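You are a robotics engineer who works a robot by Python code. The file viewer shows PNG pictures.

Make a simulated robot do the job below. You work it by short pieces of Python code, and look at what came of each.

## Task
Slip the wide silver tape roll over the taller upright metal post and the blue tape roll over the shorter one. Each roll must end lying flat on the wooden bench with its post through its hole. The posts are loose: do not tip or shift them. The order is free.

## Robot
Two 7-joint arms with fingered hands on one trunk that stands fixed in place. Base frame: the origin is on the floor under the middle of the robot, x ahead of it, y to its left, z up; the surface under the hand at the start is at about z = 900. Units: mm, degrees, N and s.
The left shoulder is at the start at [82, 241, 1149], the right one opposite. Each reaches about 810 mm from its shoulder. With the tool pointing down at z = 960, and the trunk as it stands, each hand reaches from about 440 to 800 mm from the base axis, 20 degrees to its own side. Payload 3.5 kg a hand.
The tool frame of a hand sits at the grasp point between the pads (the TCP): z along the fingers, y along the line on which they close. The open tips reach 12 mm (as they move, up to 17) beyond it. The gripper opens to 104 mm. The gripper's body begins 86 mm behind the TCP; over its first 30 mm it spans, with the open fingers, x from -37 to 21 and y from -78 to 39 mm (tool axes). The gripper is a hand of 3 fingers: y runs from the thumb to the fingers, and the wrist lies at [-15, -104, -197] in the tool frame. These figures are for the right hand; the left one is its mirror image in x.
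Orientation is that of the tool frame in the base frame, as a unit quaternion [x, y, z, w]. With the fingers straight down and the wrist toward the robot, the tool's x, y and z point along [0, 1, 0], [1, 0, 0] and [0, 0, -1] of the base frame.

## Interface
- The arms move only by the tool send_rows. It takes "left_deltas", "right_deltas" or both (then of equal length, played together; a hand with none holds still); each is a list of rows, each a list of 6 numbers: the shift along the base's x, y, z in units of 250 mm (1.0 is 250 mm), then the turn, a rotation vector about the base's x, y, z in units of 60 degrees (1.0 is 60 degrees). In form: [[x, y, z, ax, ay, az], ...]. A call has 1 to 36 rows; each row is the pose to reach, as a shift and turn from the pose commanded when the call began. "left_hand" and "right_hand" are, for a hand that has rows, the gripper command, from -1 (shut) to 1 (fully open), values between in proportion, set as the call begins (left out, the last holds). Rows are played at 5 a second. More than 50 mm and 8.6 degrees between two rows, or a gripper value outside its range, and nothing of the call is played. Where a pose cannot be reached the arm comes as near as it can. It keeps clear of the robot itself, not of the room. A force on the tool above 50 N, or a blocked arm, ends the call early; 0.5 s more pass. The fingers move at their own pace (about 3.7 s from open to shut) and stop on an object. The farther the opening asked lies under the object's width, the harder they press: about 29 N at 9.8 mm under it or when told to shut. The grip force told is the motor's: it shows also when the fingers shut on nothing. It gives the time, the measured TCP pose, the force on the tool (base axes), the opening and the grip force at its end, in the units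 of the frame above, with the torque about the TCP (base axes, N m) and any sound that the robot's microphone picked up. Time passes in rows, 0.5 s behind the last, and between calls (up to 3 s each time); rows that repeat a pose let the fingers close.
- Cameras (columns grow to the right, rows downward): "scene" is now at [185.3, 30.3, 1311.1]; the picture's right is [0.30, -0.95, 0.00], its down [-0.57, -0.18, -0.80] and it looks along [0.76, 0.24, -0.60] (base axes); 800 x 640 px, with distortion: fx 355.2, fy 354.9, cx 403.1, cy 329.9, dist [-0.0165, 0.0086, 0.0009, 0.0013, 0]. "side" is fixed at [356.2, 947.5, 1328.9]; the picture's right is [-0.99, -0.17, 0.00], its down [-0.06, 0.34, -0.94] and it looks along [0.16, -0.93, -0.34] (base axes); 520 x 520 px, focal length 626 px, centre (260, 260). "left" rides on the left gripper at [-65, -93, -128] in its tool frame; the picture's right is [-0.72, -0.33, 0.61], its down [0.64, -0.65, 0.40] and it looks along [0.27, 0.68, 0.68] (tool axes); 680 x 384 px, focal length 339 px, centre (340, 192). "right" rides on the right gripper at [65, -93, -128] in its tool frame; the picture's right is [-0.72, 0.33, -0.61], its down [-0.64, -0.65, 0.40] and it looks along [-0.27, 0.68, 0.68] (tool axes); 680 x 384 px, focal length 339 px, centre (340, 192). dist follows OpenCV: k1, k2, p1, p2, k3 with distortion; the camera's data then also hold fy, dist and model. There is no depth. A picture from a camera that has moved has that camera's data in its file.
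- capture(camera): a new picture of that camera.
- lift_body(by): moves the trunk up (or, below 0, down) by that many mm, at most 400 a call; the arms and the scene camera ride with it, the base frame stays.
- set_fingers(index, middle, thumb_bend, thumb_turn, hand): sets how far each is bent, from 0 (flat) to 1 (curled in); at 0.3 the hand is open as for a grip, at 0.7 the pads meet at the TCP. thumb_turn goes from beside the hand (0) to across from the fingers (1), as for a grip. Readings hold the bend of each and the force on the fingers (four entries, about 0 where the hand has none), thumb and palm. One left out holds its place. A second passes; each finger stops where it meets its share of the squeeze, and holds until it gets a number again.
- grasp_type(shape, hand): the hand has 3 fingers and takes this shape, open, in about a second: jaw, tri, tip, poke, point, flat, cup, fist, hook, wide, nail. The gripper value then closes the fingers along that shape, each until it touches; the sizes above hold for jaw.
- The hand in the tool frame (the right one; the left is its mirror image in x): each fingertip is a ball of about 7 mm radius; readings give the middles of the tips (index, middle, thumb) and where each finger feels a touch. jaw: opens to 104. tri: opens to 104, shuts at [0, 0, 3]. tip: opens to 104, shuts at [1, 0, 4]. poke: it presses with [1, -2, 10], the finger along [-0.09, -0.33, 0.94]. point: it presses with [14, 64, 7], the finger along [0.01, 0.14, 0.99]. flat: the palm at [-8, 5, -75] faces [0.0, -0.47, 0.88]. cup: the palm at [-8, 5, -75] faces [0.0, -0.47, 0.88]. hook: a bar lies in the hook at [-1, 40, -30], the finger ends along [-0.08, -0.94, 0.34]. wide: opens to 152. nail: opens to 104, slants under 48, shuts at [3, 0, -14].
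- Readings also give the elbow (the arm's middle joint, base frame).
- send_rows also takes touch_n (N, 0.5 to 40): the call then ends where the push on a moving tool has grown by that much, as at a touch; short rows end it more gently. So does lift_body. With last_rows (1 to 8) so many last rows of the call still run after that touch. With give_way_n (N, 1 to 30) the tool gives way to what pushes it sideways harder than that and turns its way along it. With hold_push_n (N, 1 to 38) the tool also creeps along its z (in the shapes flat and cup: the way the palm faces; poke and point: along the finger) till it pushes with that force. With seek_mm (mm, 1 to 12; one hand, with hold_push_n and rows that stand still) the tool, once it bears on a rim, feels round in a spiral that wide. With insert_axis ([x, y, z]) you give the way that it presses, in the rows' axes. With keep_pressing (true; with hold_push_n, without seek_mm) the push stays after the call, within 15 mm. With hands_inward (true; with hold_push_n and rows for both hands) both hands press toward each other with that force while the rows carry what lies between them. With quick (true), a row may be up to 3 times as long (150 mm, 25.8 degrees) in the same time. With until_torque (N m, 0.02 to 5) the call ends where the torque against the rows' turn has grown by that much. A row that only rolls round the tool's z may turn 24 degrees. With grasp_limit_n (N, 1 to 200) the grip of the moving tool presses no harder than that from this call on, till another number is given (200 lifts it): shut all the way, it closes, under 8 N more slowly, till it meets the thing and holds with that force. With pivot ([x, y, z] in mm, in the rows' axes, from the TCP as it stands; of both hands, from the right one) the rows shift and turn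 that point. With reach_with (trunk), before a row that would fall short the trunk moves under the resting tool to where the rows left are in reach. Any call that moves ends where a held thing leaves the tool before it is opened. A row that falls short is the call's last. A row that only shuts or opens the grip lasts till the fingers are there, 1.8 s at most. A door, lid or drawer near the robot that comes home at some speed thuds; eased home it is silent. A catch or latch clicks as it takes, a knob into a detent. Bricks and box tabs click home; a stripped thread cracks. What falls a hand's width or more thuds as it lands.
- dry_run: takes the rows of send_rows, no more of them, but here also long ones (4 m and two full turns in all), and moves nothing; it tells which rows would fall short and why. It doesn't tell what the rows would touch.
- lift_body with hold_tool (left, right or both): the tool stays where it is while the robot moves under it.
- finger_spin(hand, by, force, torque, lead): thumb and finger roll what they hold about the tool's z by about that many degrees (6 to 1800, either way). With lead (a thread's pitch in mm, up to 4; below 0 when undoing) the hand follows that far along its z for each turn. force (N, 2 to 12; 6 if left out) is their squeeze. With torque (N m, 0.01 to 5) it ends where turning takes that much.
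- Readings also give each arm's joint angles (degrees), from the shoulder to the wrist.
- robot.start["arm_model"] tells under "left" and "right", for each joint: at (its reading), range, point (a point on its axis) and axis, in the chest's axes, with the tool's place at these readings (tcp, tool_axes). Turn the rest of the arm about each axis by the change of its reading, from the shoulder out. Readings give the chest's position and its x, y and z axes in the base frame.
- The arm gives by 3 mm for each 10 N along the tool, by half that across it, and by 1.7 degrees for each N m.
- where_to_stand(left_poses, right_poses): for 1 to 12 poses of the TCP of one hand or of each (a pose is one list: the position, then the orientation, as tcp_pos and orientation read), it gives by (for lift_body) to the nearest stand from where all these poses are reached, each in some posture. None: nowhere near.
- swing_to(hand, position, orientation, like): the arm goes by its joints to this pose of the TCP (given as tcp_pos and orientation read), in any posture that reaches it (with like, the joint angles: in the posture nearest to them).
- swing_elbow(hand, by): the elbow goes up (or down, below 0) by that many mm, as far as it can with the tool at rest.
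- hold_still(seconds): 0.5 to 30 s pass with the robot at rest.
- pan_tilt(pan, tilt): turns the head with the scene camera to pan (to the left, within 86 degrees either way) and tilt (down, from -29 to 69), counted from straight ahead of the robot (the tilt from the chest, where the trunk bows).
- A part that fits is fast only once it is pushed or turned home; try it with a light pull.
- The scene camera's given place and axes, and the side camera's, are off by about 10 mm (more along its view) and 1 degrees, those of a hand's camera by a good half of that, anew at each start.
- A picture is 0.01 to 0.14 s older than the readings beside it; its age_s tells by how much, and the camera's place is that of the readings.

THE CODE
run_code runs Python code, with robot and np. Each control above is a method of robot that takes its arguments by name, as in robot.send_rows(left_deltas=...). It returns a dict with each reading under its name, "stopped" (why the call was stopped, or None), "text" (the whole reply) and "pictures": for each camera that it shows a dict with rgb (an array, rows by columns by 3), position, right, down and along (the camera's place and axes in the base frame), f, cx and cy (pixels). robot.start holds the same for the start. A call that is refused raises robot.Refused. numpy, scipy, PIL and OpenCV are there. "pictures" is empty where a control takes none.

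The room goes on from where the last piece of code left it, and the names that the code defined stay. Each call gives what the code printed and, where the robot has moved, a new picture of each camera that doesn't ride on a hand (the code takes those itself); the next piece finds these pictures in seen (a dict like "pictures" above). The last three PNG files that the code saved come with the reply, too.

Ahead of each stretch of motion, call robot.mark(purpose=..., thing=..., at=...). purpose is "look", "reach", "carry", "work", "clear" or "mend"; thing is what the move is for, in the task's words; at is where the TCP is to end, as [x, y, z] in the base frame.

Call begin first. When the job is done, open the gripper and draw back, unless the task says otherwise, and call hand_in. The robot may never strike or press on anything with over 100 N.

Request:
begin()

```text
The code runs in /workdir/runs/start0.
time: 0.0
left_tcp_pos: [416.2, 385.1, 1283.0]
left_orientation: [0.707, 0.707, 0.0, -0.001]
left_ft_force: [-0.6, 0.1, 0.1]
left_wrist_torque: [0.01, -0.01, 0.0]
left_finger_gap: 103.6
left_gripper_force: 0.0
left_shape: jaw
left_bend: [0.3, 0.3, 0.3, 0.97]
left_finger forces: [0.0, 0.0, 0.0, 0.0, 0.0, 0.0]
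left_fingertips: [[-6.0, 58.6, 2.9], [10.9, 59.5, 4.4], [0.7, -59.4, 2.0]]
left_joint angles: [134.5, 65.1, -62.6, 95.5, 91.4, -115.2, 30.4]
left_elbow: [198.2, 507.1, 1248.5]
right_tcp_pos: [546.9, -38.3, 1234.2]
right_orientation: [0.707, 0.707, 0.001, 0.001]
right_ft_force: [-0.4, 0.4, -0.2]
right_wrist_torque: [-0.01, -0.03, 0.03]
right_finger_gap: 103.7
right_gripper_force: 0.0
right_shape: jaw
right_bend: [0.3, 0.3, 0.3, 0.97]
right_finger forces: [0.0, 0.1, 0.0, 0.0, 0.0, 0.0]
right_fingertips: [[5.8, 58.1, 3.2], [-11.1, 58.6, 4.4], [0.2, -59.5, 2.4]]
right_joint angles: [126.8, 12.0, -72.0, 75.4, -103.9, 102.5, -119.7]
right_elbow: [348.6, -276.1, 1291.8]
trunk travel left (down, up): [-246.0, 508.0]
chest position: [63.1, -0.7, 1152.6]
chest axes: [[0.9847, 0.0, -0.1743], [0.0, 1.0, 0.0], [0.1743, 0.0, 0.9847]]
head pan, tilt: [17.8, 36.9]
at 0 s; pictures: scene, side
```

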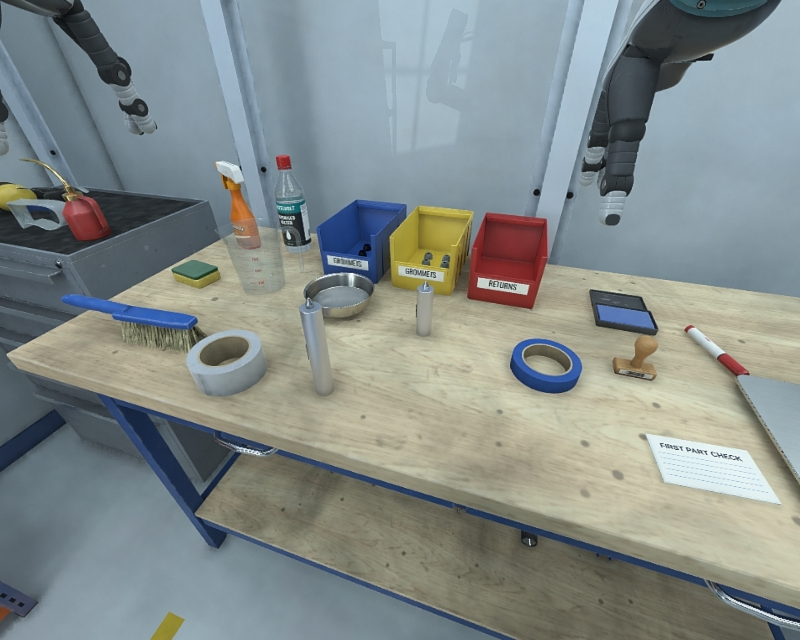

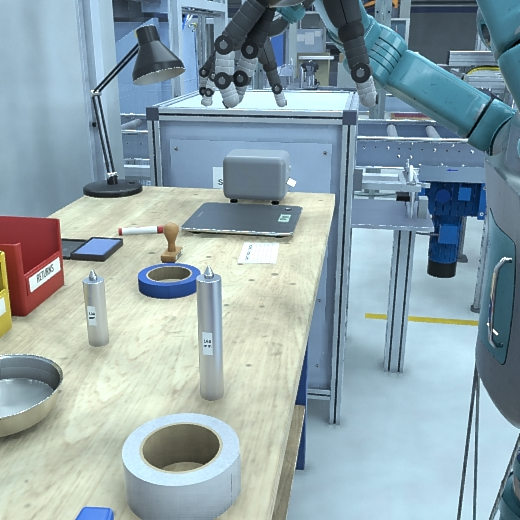

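```python
import numpy as np, cv2
from PIL import Image
print(robot.start.keys())
P=robot.start['pictures']
for k,v in P.items():
    print(k,{a:(b if a!='rgb' else b.shape) for a,b in v.items()})
print(robot.start['arm_model'])
def crop(p,box,s,name):
    im=Image.fromarray(p['rgb']).crop(box)
    im=im.resize((im.width*s,im.height*s),Image.BICUBIC); im.save(name)
crop(P['scene'],(170,260,450,420),5,'a.png')
crop(P['scene'],(400,260,680,420),5,'b.png')
crop(P['side'],(60,240,280,520),4,'c.png')
```

```text
dict_keys(['stopped', 'text', 'time', 'left_tcp_pos', 'left_orientation', 'left_ft_force', 'left_wrist_torque', 'left_finger_gap', 'left_gripper_force', 'left_shape', 'left_bend', 'left_finger forces', 'left_fingertips', 'left_joint angles', 'left_elbow', 'right_tcp_pos', 'right_orientation', 'right_ft_force', 'right_wrist_torque', 'right_finger_gap', 'right_gripper_force', 'right_shape', 'right_bend', 'right_finger forces', 'right_fingertips', 'right_joint angles', 'right_elbow', 'trunk travel left (down, up)', 'chest position', 'chest axes', 'head pan, tilt', 'pictures', 'arm_model'])
scene {'position': array([ 185.3,   30.3, 1311.1]), 'right': array([ 0.305 , -0.9523,  0.    ]), 'down': array([-0.5714, -0.183 , -0.8   ]), 'along': array([ 0.7619,  0.244 , -0.6   ]), 'f': 355.2, 'cx': 403.1, 'cy': 329.9, 'fy': 354.9, 'dist': array([-0.0165,  0.0086,  0.0009,  0.0013,  0.    ]), 'model': 'radial', 'age_s': 0.04, 'rgb': (640, 800, 3)}
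right {'position': array([ 453.9,   27.9, 1363. ]), 'right': array([ 0.3263, -0.7188,  0.6139]), 'down': array([-0.6527, -0.641 , -0.4037]), 'along': array([ 0.6837, -0.2689, -0.6784]), 'f': 338.7, 'cx': 340.0, 'cy': 192.0, 'age_s': 0.038, 'rgb': (384, 680, 3)}
left {'position': array([ 324.2,  320.6, 1409.6]), 'right': array([-0.3272, -0.7191, -0.6131]), 'down': array([-0.6526,  0.6411, -0.4038]), 'along': array([ 0.6834,  0.268 , -0.679 ]), 'f': 338.7, 'cx': 340.0, 'cy': 192.0, 'age_s': 0.039, 'rgb': (384, 680, 3)}
side {'position': array([ 356.2,  947.5, 1328.9]), 'right': array([-0.9856, -0.1693,  0.    ]), 'down': array([-0.0577,  0.3357, -0.9402]), 'along': array([ 0.1592, -0.9266, -0.3407]), 'f': 625.9, 'cx': 260.0, 'cy': 260.0, 'age_s': 0.05, 'rgb': (520, 520, 3)}
{'left': {'at': [134.54, 65.15, -62.55, 95.52, 91.44, -115.17, 30.45], 'range': [[-66.0, 170.0], [-23.0, 147.0], [-147.0, 147.0], [2.0, 144.0], [-164.0, 164.0], [-115.0, 115.0], [-172.0, 172.0]], 'point': [[20.0, 173.5, 0.0], [20.0, 240.5, 0.0], [47.1, 322.6, 26.7], [117.6, 503.5, 114.6], [146.5, 487.5, 202.2], [188.3, 400.7, 365.1], [228.5, 400.7, 327.6]], 'axis': [[0.0, -1.0, 0.0], [-0.7014, 0.0, 0.7128], [-0.2996, -0.9074, -0.2948], [0.9205, -0.1937, -0.3392], [-0.2207, 0.4585, -0.8608], [-0.3453, -0.8622, -0.3707], [-0.7317, 0.0, 0.6816]], 'slides': [False, False, False, False, False, False, False], 'tcp': [325.5, 385.6, 189.1], 'tool_axes': [[-0.0001, 1.0, -0.0001], [0.9847, 0.0001, 0.1741], [0.1741, -0.0001, -0.9847]]}, 'right': {'at': [126.83, 12.03, -72.05, 75.45, -103.93, 102.47, -119.69], 'range': [[-66.0, 170.0], [-23.0, 147.0], [-147.0, 147.0], [2.0, 144.0], [-164.0, 164.0], [-115.0, 115.0], [-172.0, 172.0]], 'point': [[20.0, -173.5, 0.0], [20.0, -240.5, 0.0], [90.8, -259.4, 53.0], [255.4, -276.6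, 187.3], [292.6, -213.6, 245.6], [325.0, -53.0, 340.5], [365.3, -53.0, 303.0]], 'axis': [[0.0, -1.0, 0.0], [0.5995, 0.0, -0.8004], [0.7828, -0.2084, 0.5863], [-0.6217, -0.3015, 0.7229], [0.1714, 0.8482, 0.5012], [-0.5921, 0.4953, -0.6357], [0.7318, 0.0001, -0.6815]], 'slides': [False, False, False, False, False, False, False], 'tcp': [462.3, -37.9, 164.5], 'tool_axes': [[-0.0001, 1.0, 0.0001], [0.9847, 0.0, 0.1743], [0.1743, 0.0001, -0.9847]]}}
at 0 s; pictures: a.png, b.png, c.png
```

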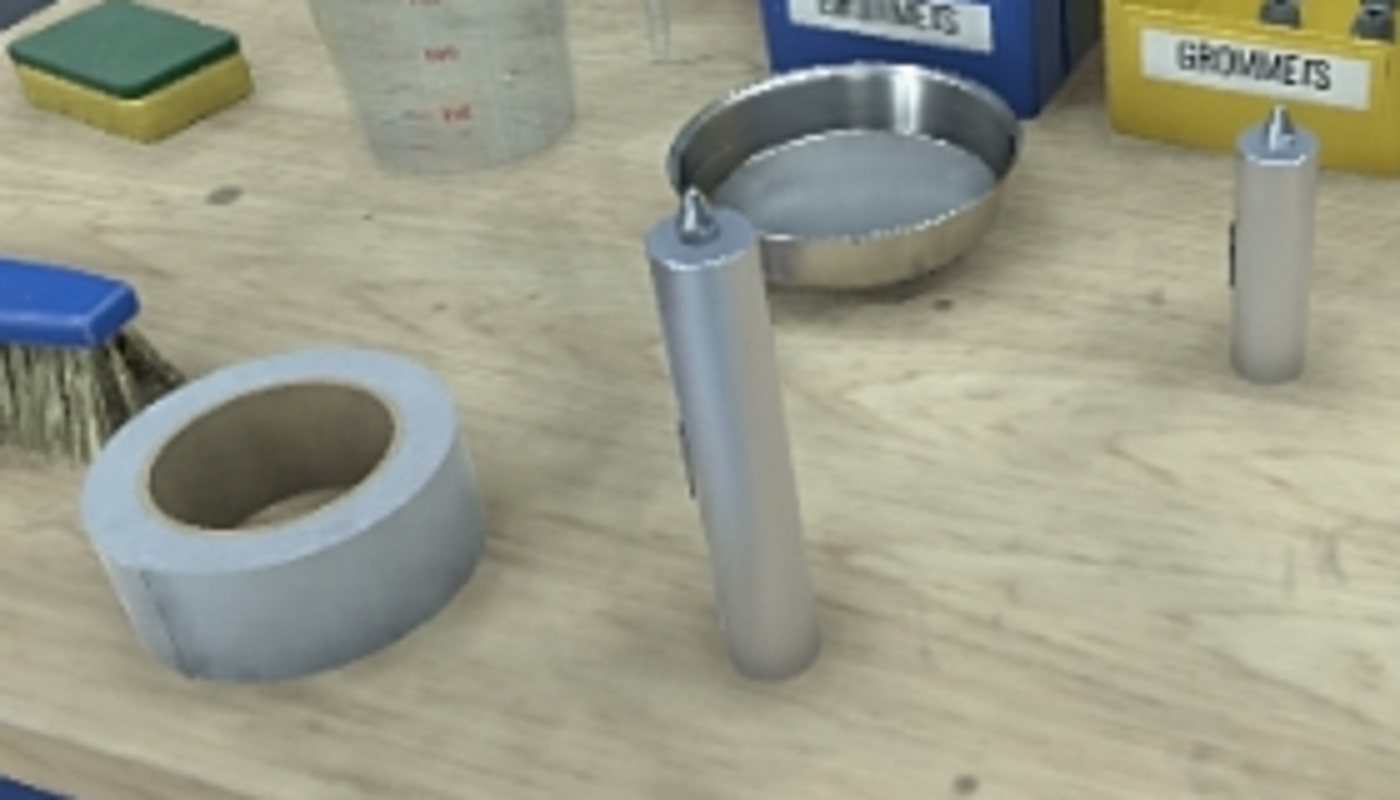

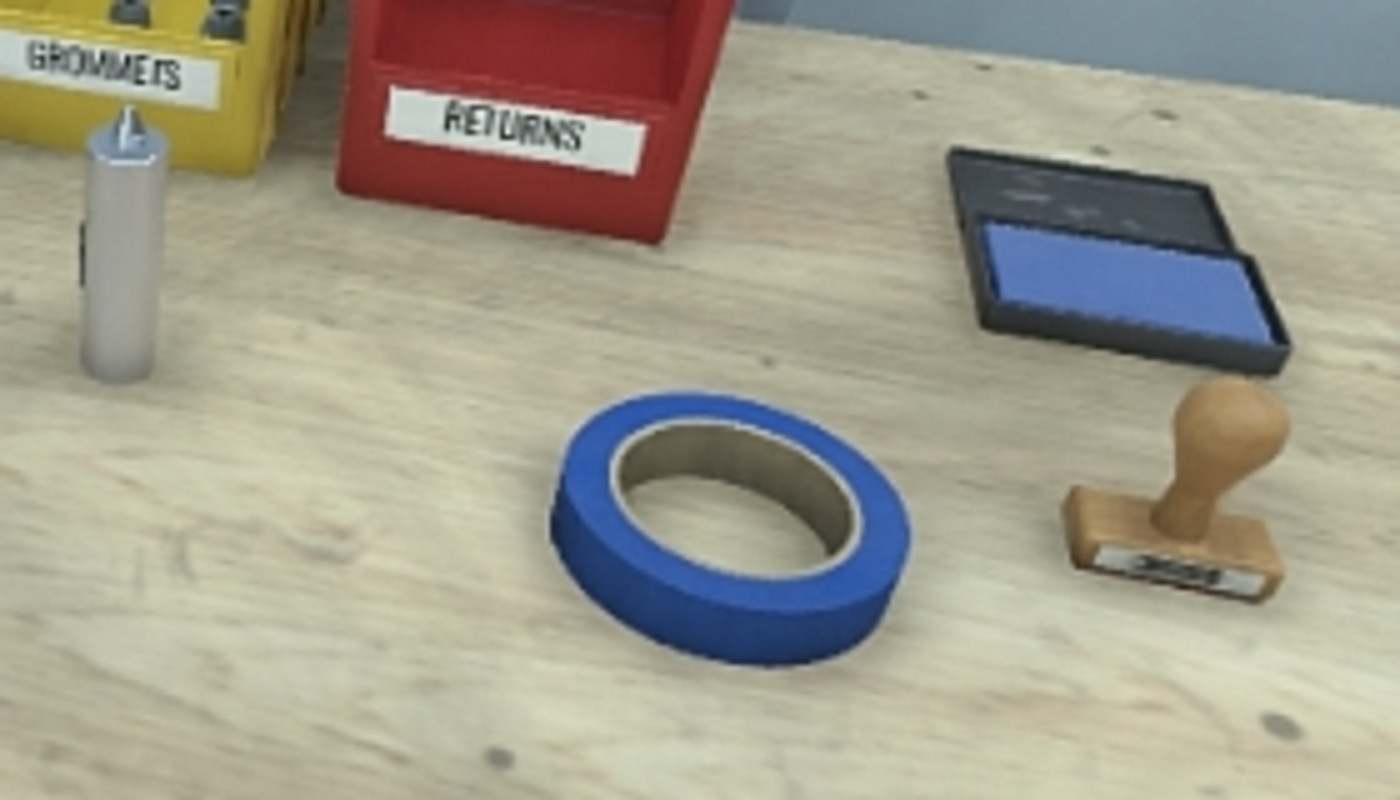

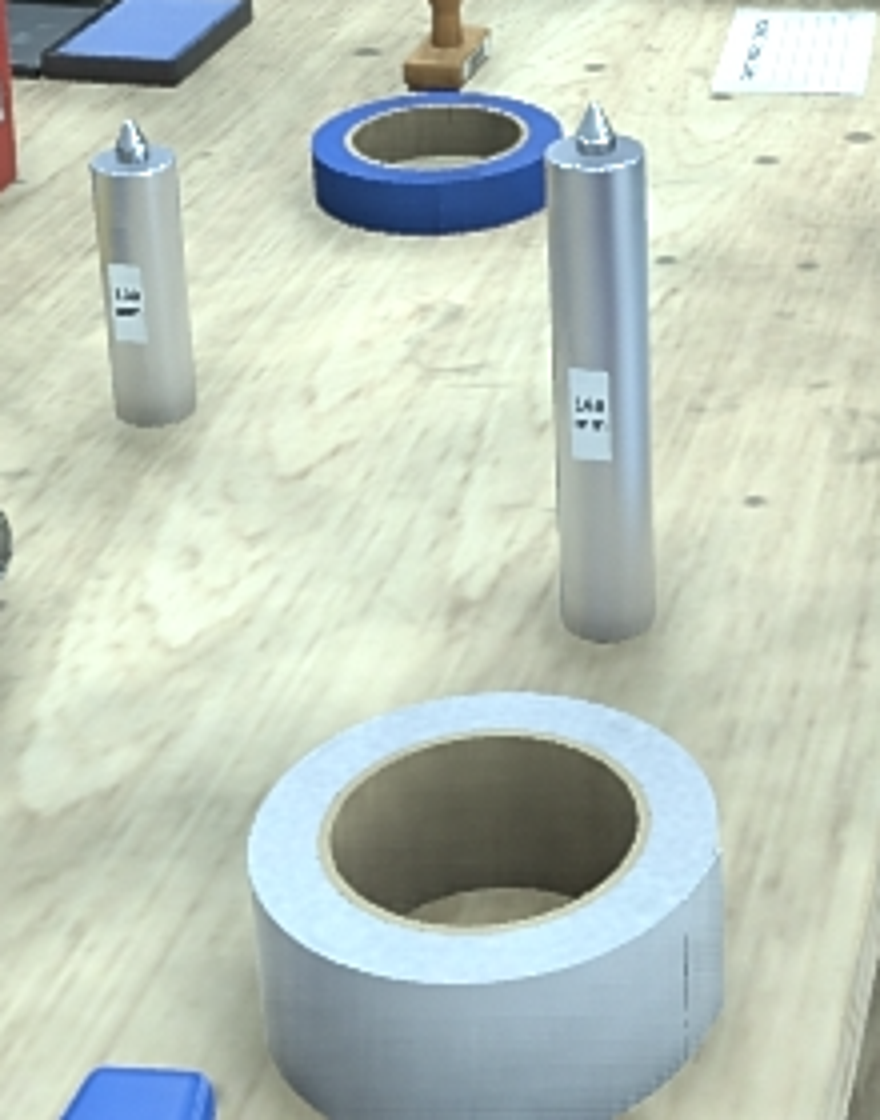

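```python
def ray(p,u,v):
    fy=p.get('fy',p['f'])
    if 'dist' in p:
        K=np.array([[p['f'],0,p['cx']],[0,fy,p['cy']],[0,0,1]])
        x,y=cv2.undistortPoints(np.array([[[u,v]]],float),K,np.array(p['dist']))[0,0]
    else:
        x,y=(u-p['cx'])/p['f'],(v-p['cy'])/fy
    d=x*p['right']+y*p['down']+p['along']
    return np.array(p['position'],float),d/np.linalg.norm(d)
def proj(p,X):
    X=np.atleast_2d(X)-p['position']
    x=X@p['right']/(X@p['along']); y=X@p['down']/(X@p['along'])
    if 'dist' in p:
        k1,k2,p1,p2,k3=p['dist']; r2=x*x+y*y; k=1+k1*r2+k2*r2**2+k3*r2**3
        x,y=x*k+2*p1*x*y+p2*(r2+2*x*x), y*k+p1*(r2+2*y*y)+2*p2*x*y
    return np.stack([p['cx']+p['f']*x,p['cy']+p.get('fy',p['f'])*y],1)
def onz(p,u,v,z):
    o,d=ray(p,u,v); return o+d*(z-o[2])/d[2]
def tri(obs):
    A=np.zeros((3,3));b=np.zeros(3);R=[ray(*o) for o in obs]
    for o,d in R:
        M=np.eye(3)-np.outer(d,d);A+=M;b+=M@o
    X=np.linalg.solve(A,b)
    return X.round(1),[round(float(np.linalg.norm(np.cross(X-o,d))),1) for o,d in R]
S,D=P['scene'],P['side']
print('tall tip',tri([(S,170+693/5,260+186/5),(D,60+594/4,240+100/4)]))
print('tall top',tri([(S,170+701/5,260+238/5),(D,60+596/4,240+152/4)]))
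print('tall base',tri([(S,170+775/5,260+645/5),(D,60+608/4,240+614/4)]))
print('short tip',tri([(S,170+1279/5,260+104/5),(D,60+129/4,240+119/4)]))
print('short top',tri([(S,170+1278/5,260+143/5),(D,60+133/4,240+159/4)]))
print('short base',tri([(S,170+1268/5,260+360/5),(D,60+156/4,240+408/4)]))
print('silver top',tri([(S,170+272/5,260+455/5),(D,60+485/4,240+828/4)]))
print('blue top',tri([(S,400+735/5,260+497/5),(D,60+438/4,240+135/4)]))
crop(P['left'],(0,0,680,384),2,'a.png')
crop(P['right'],(0,0,680,384),2,'b.png')
```

```text
tall tip (array([ 532. ,  271.5, 1067.1]), [3.9, 3.9])
tall top (array([ 531.7,  271.8, 1050.7]), [3.9, 3.9])
tall base (array([531.9, 272.5, 892.6]), [3.5, 3.5])
short tip (array([ 732.8,  161.8, 1005.6]), [5.1, 5.1])
short top (array([732.7, 161.4, 989.9]), [5.3, 5.3])
short base (array([732.9, 161.6, 890.4]), [4.8, 4.8])
silver top (array([520.1, 443.8, 937.8]), [3.2, 3.2])
blue top (array([692.8, -65. , 915. ]), [5.9, 5.9])
at 0 s; pictures: a.png, b.png
```

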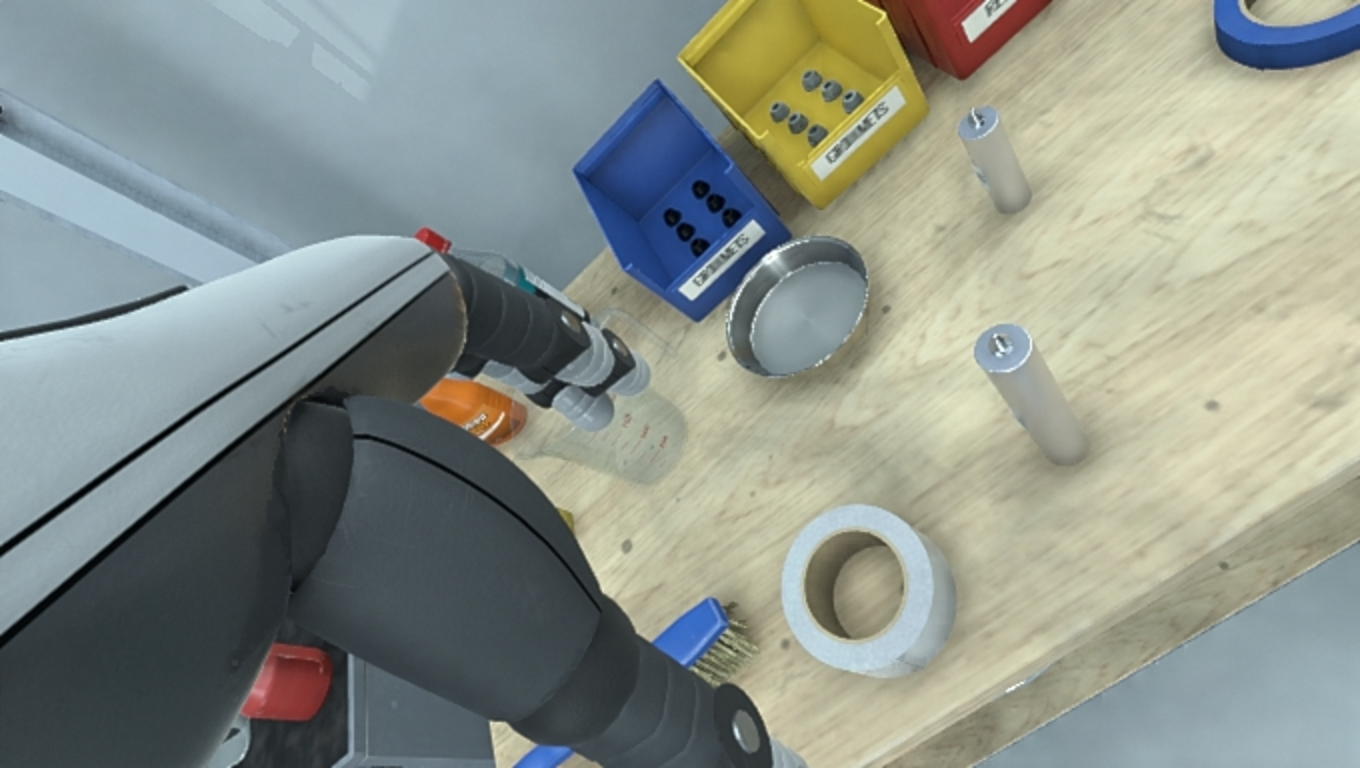

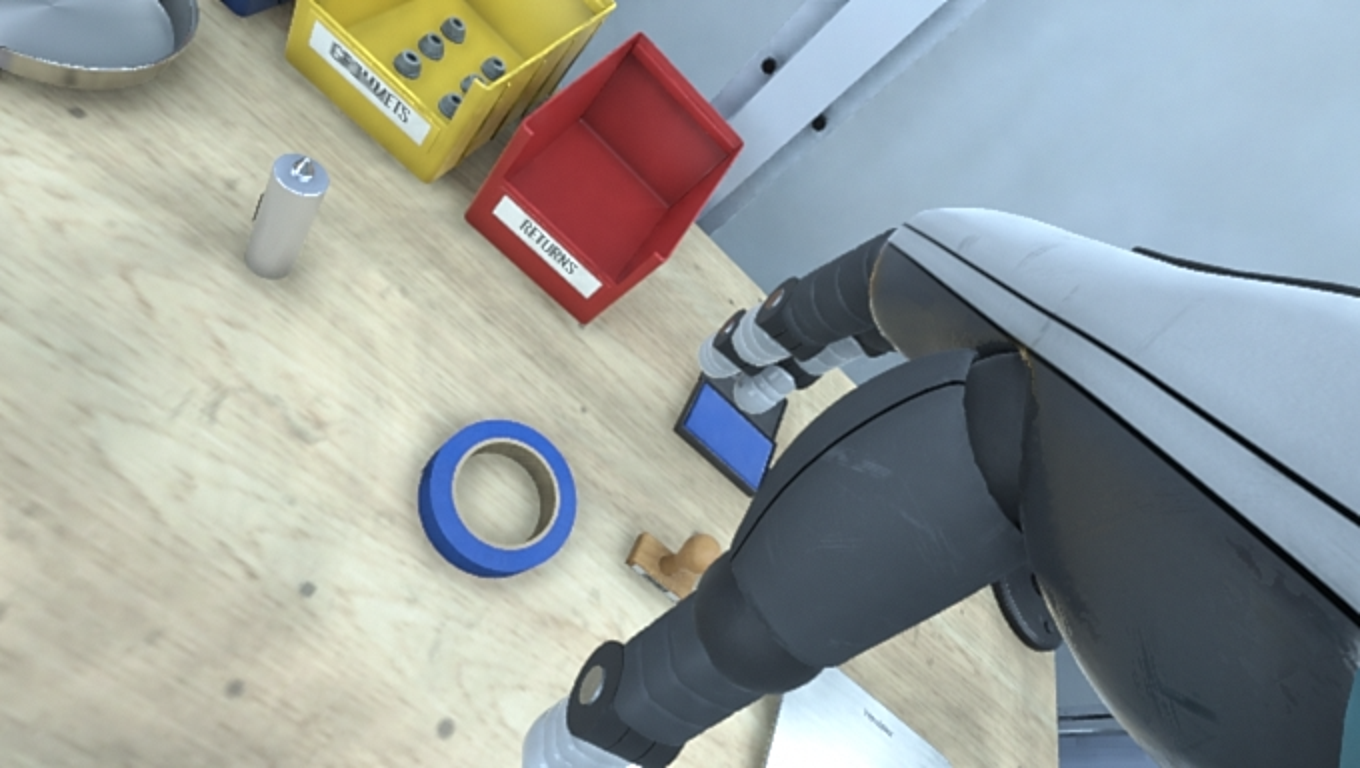

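```python
from scipy.spatial.transform import Rotation as Rot, Slerp
from PIL import ImageDraw
st=robot.start
def tips(r,h):
    return Rot.from_quat(r[h+'_orientation']).apply(np.array(r[h+'_fingertips']))+np.array(r[h+'_tcp_pos'])
def crop2(p,box,s,pts=None,lines=None):
    im=Image.fromarray(p['rgb']).crop(box)
    im=im.resize((im.width*s,im.height*s),Image.BICUBIC)
    d=ImageDraw.Draw(im)
    if pts is not None:
        for u,v in proj(p,pts):
            x,y=(u-box[0])*s,(v-box[1])*s
            d.ellipse((x-3,y-3,x+3,y+3),fill='red')
    for L in (lines or []):
        q=(proj(p,L)-np.array(box[:2]))*s
        d.line([tuple(a) for a in q],fill='red')
    return im
def hcat(ims,name):
    W=sum(i.width for i in ims);H=max(i.height for i in ims);o=Image.new('RGB',(W,H));x=0
    for i in ims:o.paste(i,(x,0));x+=i.width
    o.save(name)
T=np.vstack([tips(st,'left'),tips(st,'right')])
print(T, proj(S,T), proj(D,T),proj(P['left'],T[:3]),proj(P['right'],T[3:]))
hcat([crop2(S,(0,0,180,180),5,T),crop2(S,(560,60,680,240),5,T)],'a.png')
crop2(D,(180,0,400,120),6,T).save('b.png')
hcat([crop2(P['left'],(240,130,340,230),7,T[:3]),crop2(P['right'],(330,130,430,230),7,T[3:])],'c.png')
```

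```text
[[ 474.79583355  379.10416645 1280.0086339 ]
 [ 475.69372791  396.00627209 1278.53126771]
 [ 356.79723127  385.80276873 1281.08501099]
 [ 605.00881985  -32.5        1231.16436891]
 [ 605.51221246  -49.4        1229.96578814]
 [ 487.40702731  -38.1        1231.63169311]] [[139.40144311 109.02854062]
 [127.15750613 110.29605228]
 [-25.49471335 122.0629061 ]
 [591.57809887 165.44155932]
 [609.60632039 167.87446466]
 [616.12825815 199.56312106]] [[237.00118169  91.13146354]
 [232.08475239  94.51733779]
 [370.18212914  92.53439247]
 [209.39599075  99.56469824]
 [211.70004037  99.29083925]
 [284.29384824 100.18366671]] [[320.50183392 178.15808507]
 [302.68844087 195.82698949]
 [396.63823076 385.12700789]] [[359.10476719 181.15748363]
 [376.85992028 198.78038497]
 [281.87065545 383.74569298]]
at 0 s; pictures: a.png, b.png, c.png
```

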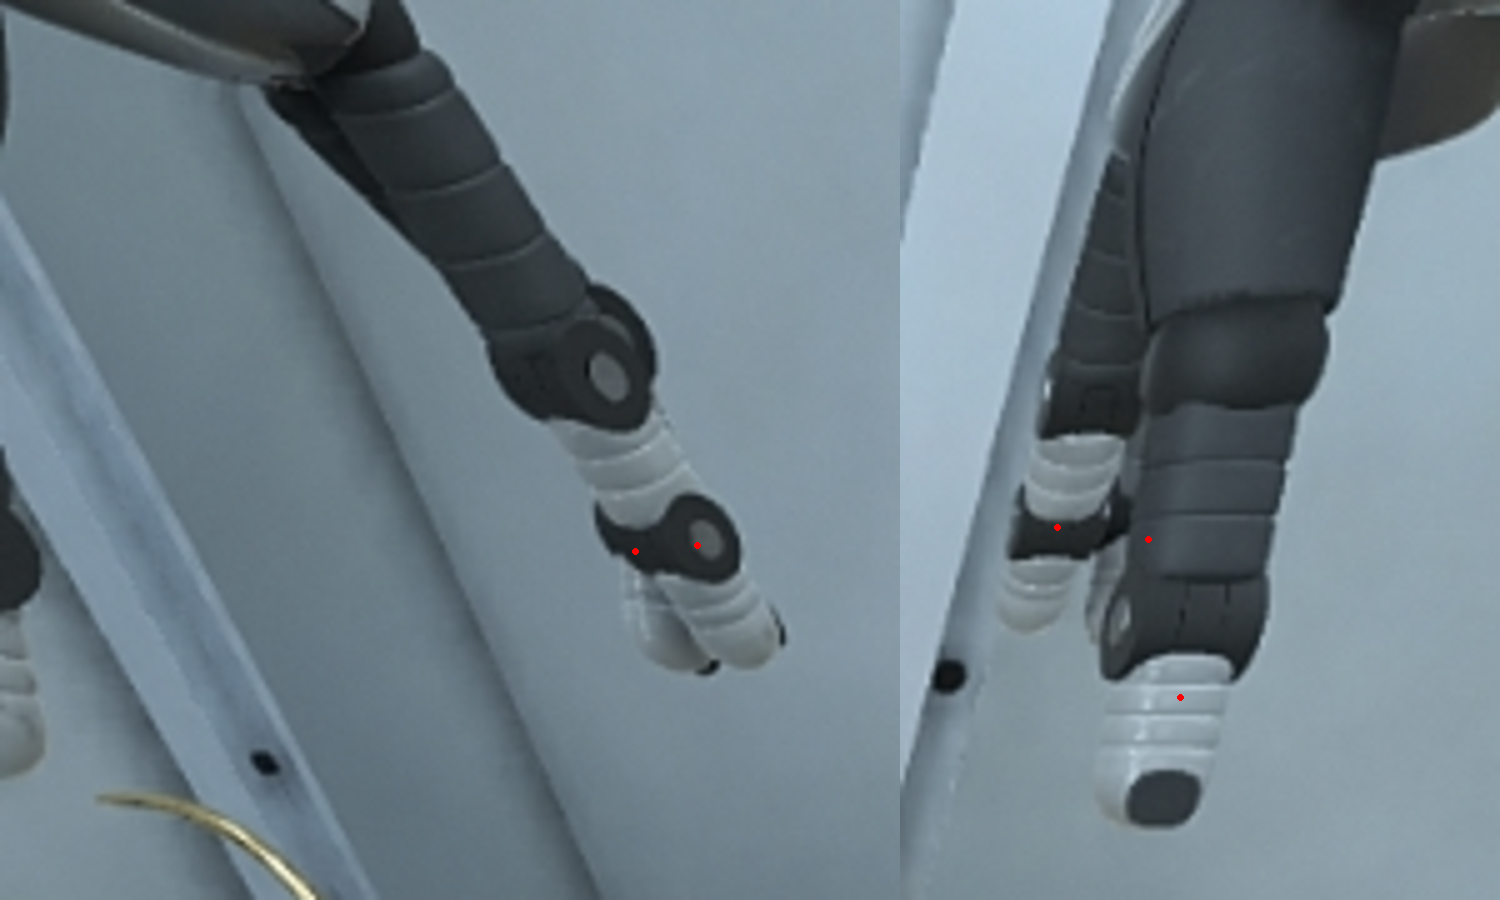

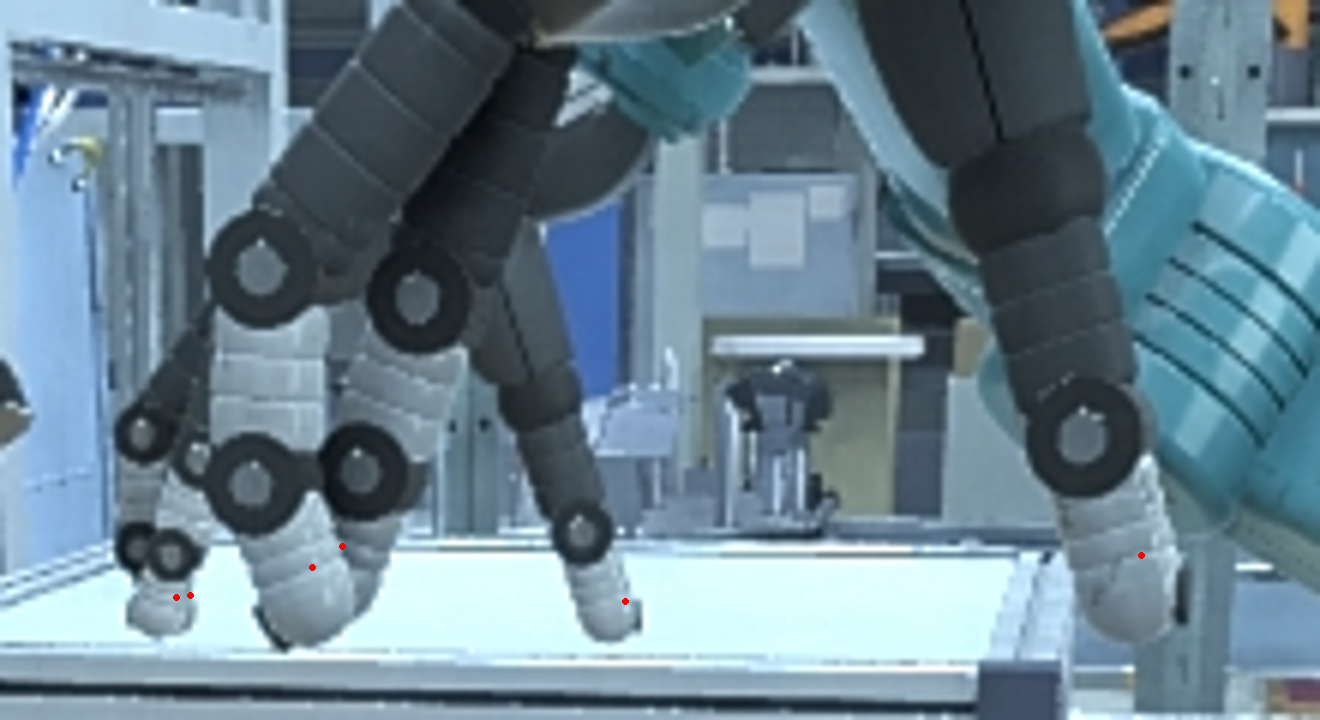

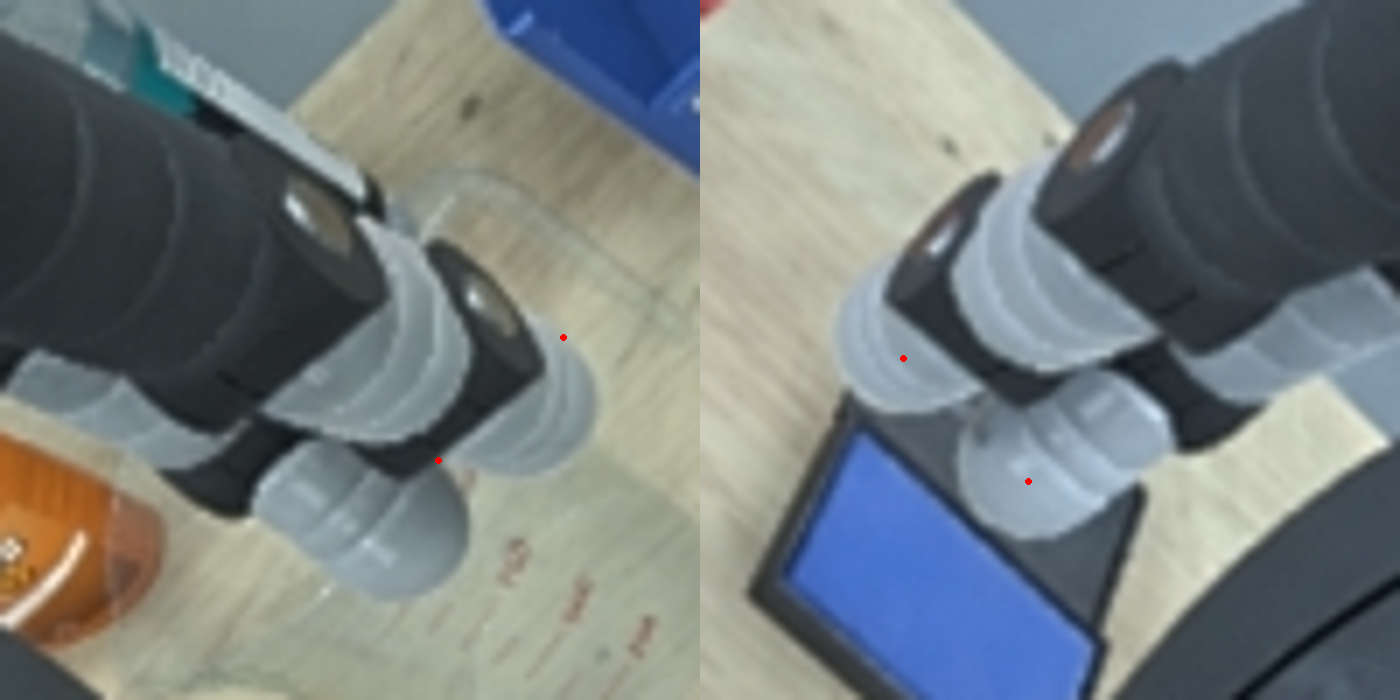

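```python
from scipy.optimize import least_squares
names=['scene','side','left','right']
def corr(p,c):
    q=dict(p); B=np.stack([p['right'],p['down'],p['along']],1)
    u,_,vt=np.linalg.svd(B);B=u@vt
    q['position']=p['position']+B@c[:3]
    B2=B@Rot.from_rotvec(np.radians(c[3:])).as_matrix()
    q['right'],q['down'],q['along']=B2.T
    return q
known=[('scene',0,148.4,127.0),('scene',1,135,127.6),('scene',3,585.2,180.6),('scene',5,609,216.6),
('side',1,230.8,100),('side',2,368,99.7),('side',5,281.7,102.5),('side',3,205.3,101.7),('side',4,208.3,101.7),
('left',0,314.6,187.4),('left',1,296,205),('right',3,360,178.3),('right',4,377.9,196.1)]
obs={'ttip':[('scene',170+693/5,260+187/5),('side',60+594/4,240+101/4)],
'ttop':[('scene',170+701/5,260+238/5),('side',60+596/4,240+152/4),('left',1004/2,349/2)],
'tbase':[('scene',170+775/5,260+645/5),('side',60+608/4,240+614/4),('left',1065/2,443/2)],
'stip':[('scene',170+1279/5,260+105/5),('side',60+129/4,240+120/4)],
'stop':[('scene',170+1278/5,260+143/5),('side',60+133/4,240+159/4),('left',979/2,123/2),('right',300.5/2,175/2)],
'sbase':[('scene',170+1268/5,260+360/5),('side',60+156/4,240+408/4),('left',1012/2,195/2),('right',270/2,256/2)],
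'silver':[('scene',170+272/5,260+454/5),('side',60+485/4,240+825/4),('left',854/2,585/2)],
'blue':[('scene',400+735/5,260+495/5),('side',60+438/4,240+135/4),('right',505/2,494/2)],
'red1':[('scene',400+340/5,260+191/5),('left',962/2,80/2),('right',466/2,218/2)],
'red2':[('scene',400+661/5,260+245/5),('right',585/2,324/2)],
'knot1':[('scene',170+965/5,260+784/5),('side',60+755/4,240+500/4),('left',1212/2,405/2)],
'knot2':[('scene',400+499/5,260+758/5),('side',60+665/4,240+260/4),('right',307/2,590/2)],
'knot3':[('scene',170+942/5,260+304/5),('left',886/2,310/2),('right',77/2,112/2)],
'knot4':[('scene',170+225/5,260+195/5),('left',627/2,547/2)],
}
free=['silver','blue','red1','red2','knot1','knot2','knot3','knot4']
def unpack(x):
    C={n:x[6*i:6*i+6] for i,n in enumerate(names)}
    zb,tx,ty,th,sx,sy,sh,tip=x[24:32]
    X={'ttip':[tx,ty,zb+th+tip],'ttop':[tx,ty,zb+th],'tbase':[tx,ty,zb],'stip':[sx,sy,zb+sh+tip],'stop':[sx,sy,zb+sh],'sbase':[sx,sy,zb]}
    for i,n in enumerate(free): X[n]=x[32+3*i:35+3*i]
    return C,X,zb
def res(x):
    C,X,zb=unpack(x);Q={n:corr(P[n],C[n]) for n in names};r=[]
    for n in names:
        s=1 if n in('scene','side') else .55
        r+=list(C[n][:3]/(np.array([6,6,10])*s))+list(C[n][3:]/(.7*s))
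    for n,i,u,v in known: r+=list((proj(Q[n],T[i])[0]-[u,v])/1.2)
    for k,L in obs.items():
        for n,u,v in L: r+=list((proj(Q[n],np.array(X[k]))[0]-[u,v])/.6)
    for k in free[2:]: r.append((X[k][2]-zb)/(1.5 if 'red' in k else .3))
    return np.array(r)
x0=np.r_[np.zeros(24),892,532,272,160,733,162,100,16,np.concatenate([tri([(P[n],u,v) for n,u,v in obs[k]])[0] for k in free])]
sol=least_squares(res,x0,loss='soft_l1')
C,X,zb=unpack(sol.x)
np.set_printoptions(precision=2,suppress=True,linewidth=150)
print(C);print({k:np.round(v,1) for k,v in X.items()},zb);print(res(sol.x))
print(np.sqrt(np.diag(np.linalg.inv(sol.jac.T@sol.jac)))[24:38])
Q={n:corr(P[n],C[n]) for n in names}
def circ(c,r,z,n=72):
    a=np.linspace(0,2*np.pi,n+1);return np.stack([c[0]+r*np.cos(a),c[1]+r*np.sin(a),np.full(n+1,z)],1)
sv,bl=X['silver'],X['blue']
Ls=[circ(sv,38,sv[2]),circ(sv,57,sv[2]),circ(sv,57,zb),circ(bl,38,bl[2]),circ(bl,57,bl[2]),circ(bl,57,zb),circ(X['ttop'],15,zb),circ(X['ttop'],15,X['ttop'][2]),circ(X['stop'],15,zb),circ(X['stop'],15,X['stop'][2])]
crop2(Q['scene'],(170,260,600,420),4,None,Ls).save('a.png')
crop2(Q['side'],(60,240,280,520),4,None,Ls).save('b.png')
hcat([crop2(Q['left'],(370,140,570,360),4,None,Ls),crop2(Q['right'],(100,60,310,300),4,None,Ls)],'c.png')
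```

```text
{'scene': array([-0.74, -7.93, -9.59,  0.33,  0.09,  0.  ]), 'side': array([-3.25, -5.16,  1.05,  0.01,  0.51, -0.03]), 'left': array([ 1.81, -6.66, -0.63, -0.3 ,  0.53,  0.26]), 'right': array([ 1.32,  1.49, -2.7 , -0.14, -0.55, -0.8 ])}
{'ttip': array([ 530.2,  273.5, 1076.4]), 'ttop': array([ 530.2,  273.5, 1060.3]), 'tbase': array([530.2, 273.5, 902.4]), 'stip': array([ 728.9,  161.6, 1016.3]), 'stop': array([ 728.9,  161.6, 1000.2]), 'sbase': array([728.9, 161.6, 902.4]), 'silver': array([518.7, 445.5, 949.3]), 'blue': array([686.9, -63.6, 926.7]), 'red1': array([883.4,  98.6, 902.2]), 'red2': array([883.9, -40.4, 902. ]), 'knot1': array([497.1, 193.6, 902.4]), 'knot2': array([570.2,  -1.1, 902.4]), 'knot3': array([725.5, 299.4, 902.4]), 'knot4': array([705.7, 644.6, 902.4])} 902.4346713771033
[-0.12 -1.32 -0.96  0.47  0.12  0.   -0.54 -0.86  0.11  0.01  0.73 -0.05  0.55 -2.02 -0.11 -0.77  1.37  0.68  0.4   0.45 -0.49 -0.36 -1.42 -2.08
 -0.57 -0.71  0.59 -0.39  0.88 -0.52 -0.37  0.17 -0.42  0.1   0.46 -0.89 -0.62  0.83  0.52  0.77 -0.08  0.5  -0.12  0.02  0.7  -0.14  0.16  0.03
 -0.28 -0.04 -0.38  0.31 -0.05  0.15  0.04  0.18 -0.33  0.07 -0.62 -1.07  0.44  0.61 -0.31  0.13  1.16  1.93  0.1   0.14 -0.17 -0.57 -0.14  0.55
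 -0.2   0.66 -1.33  0.14  1.11 -0.14  0.02  0.12 -0.22 -1.16  0.35  3.02 -0.54  3.43  0.27 -0.02  0.54  0.17 -0.59 -0.32 -0.86  0.33  0.95  0.14
  1.36 -0.4   0.37  0.15  0.01 -0.26 -0.36 -0.28 -0.26 -0.8   0.    0.52 -0.43 -0.36 -0.29 -0.1   0.45 -0.01  0.25 -0.53  0.47 -0.5  -0.24 -0.18
  0.3   0.02  0.13 -0.84 -0.42 -0.24  0.09  0.05 -0.05  0.06 -0.15 -0.27 -0.11 -0.23 -0.12  0.01]
[1.92 1.05 0.91 1.13 1.78 1.05 0.92 0.69 1.43 1.54 1.83 2.18 1.79 2.3 ]
at 0 s; pictures: a.png, b.png, c.png
```

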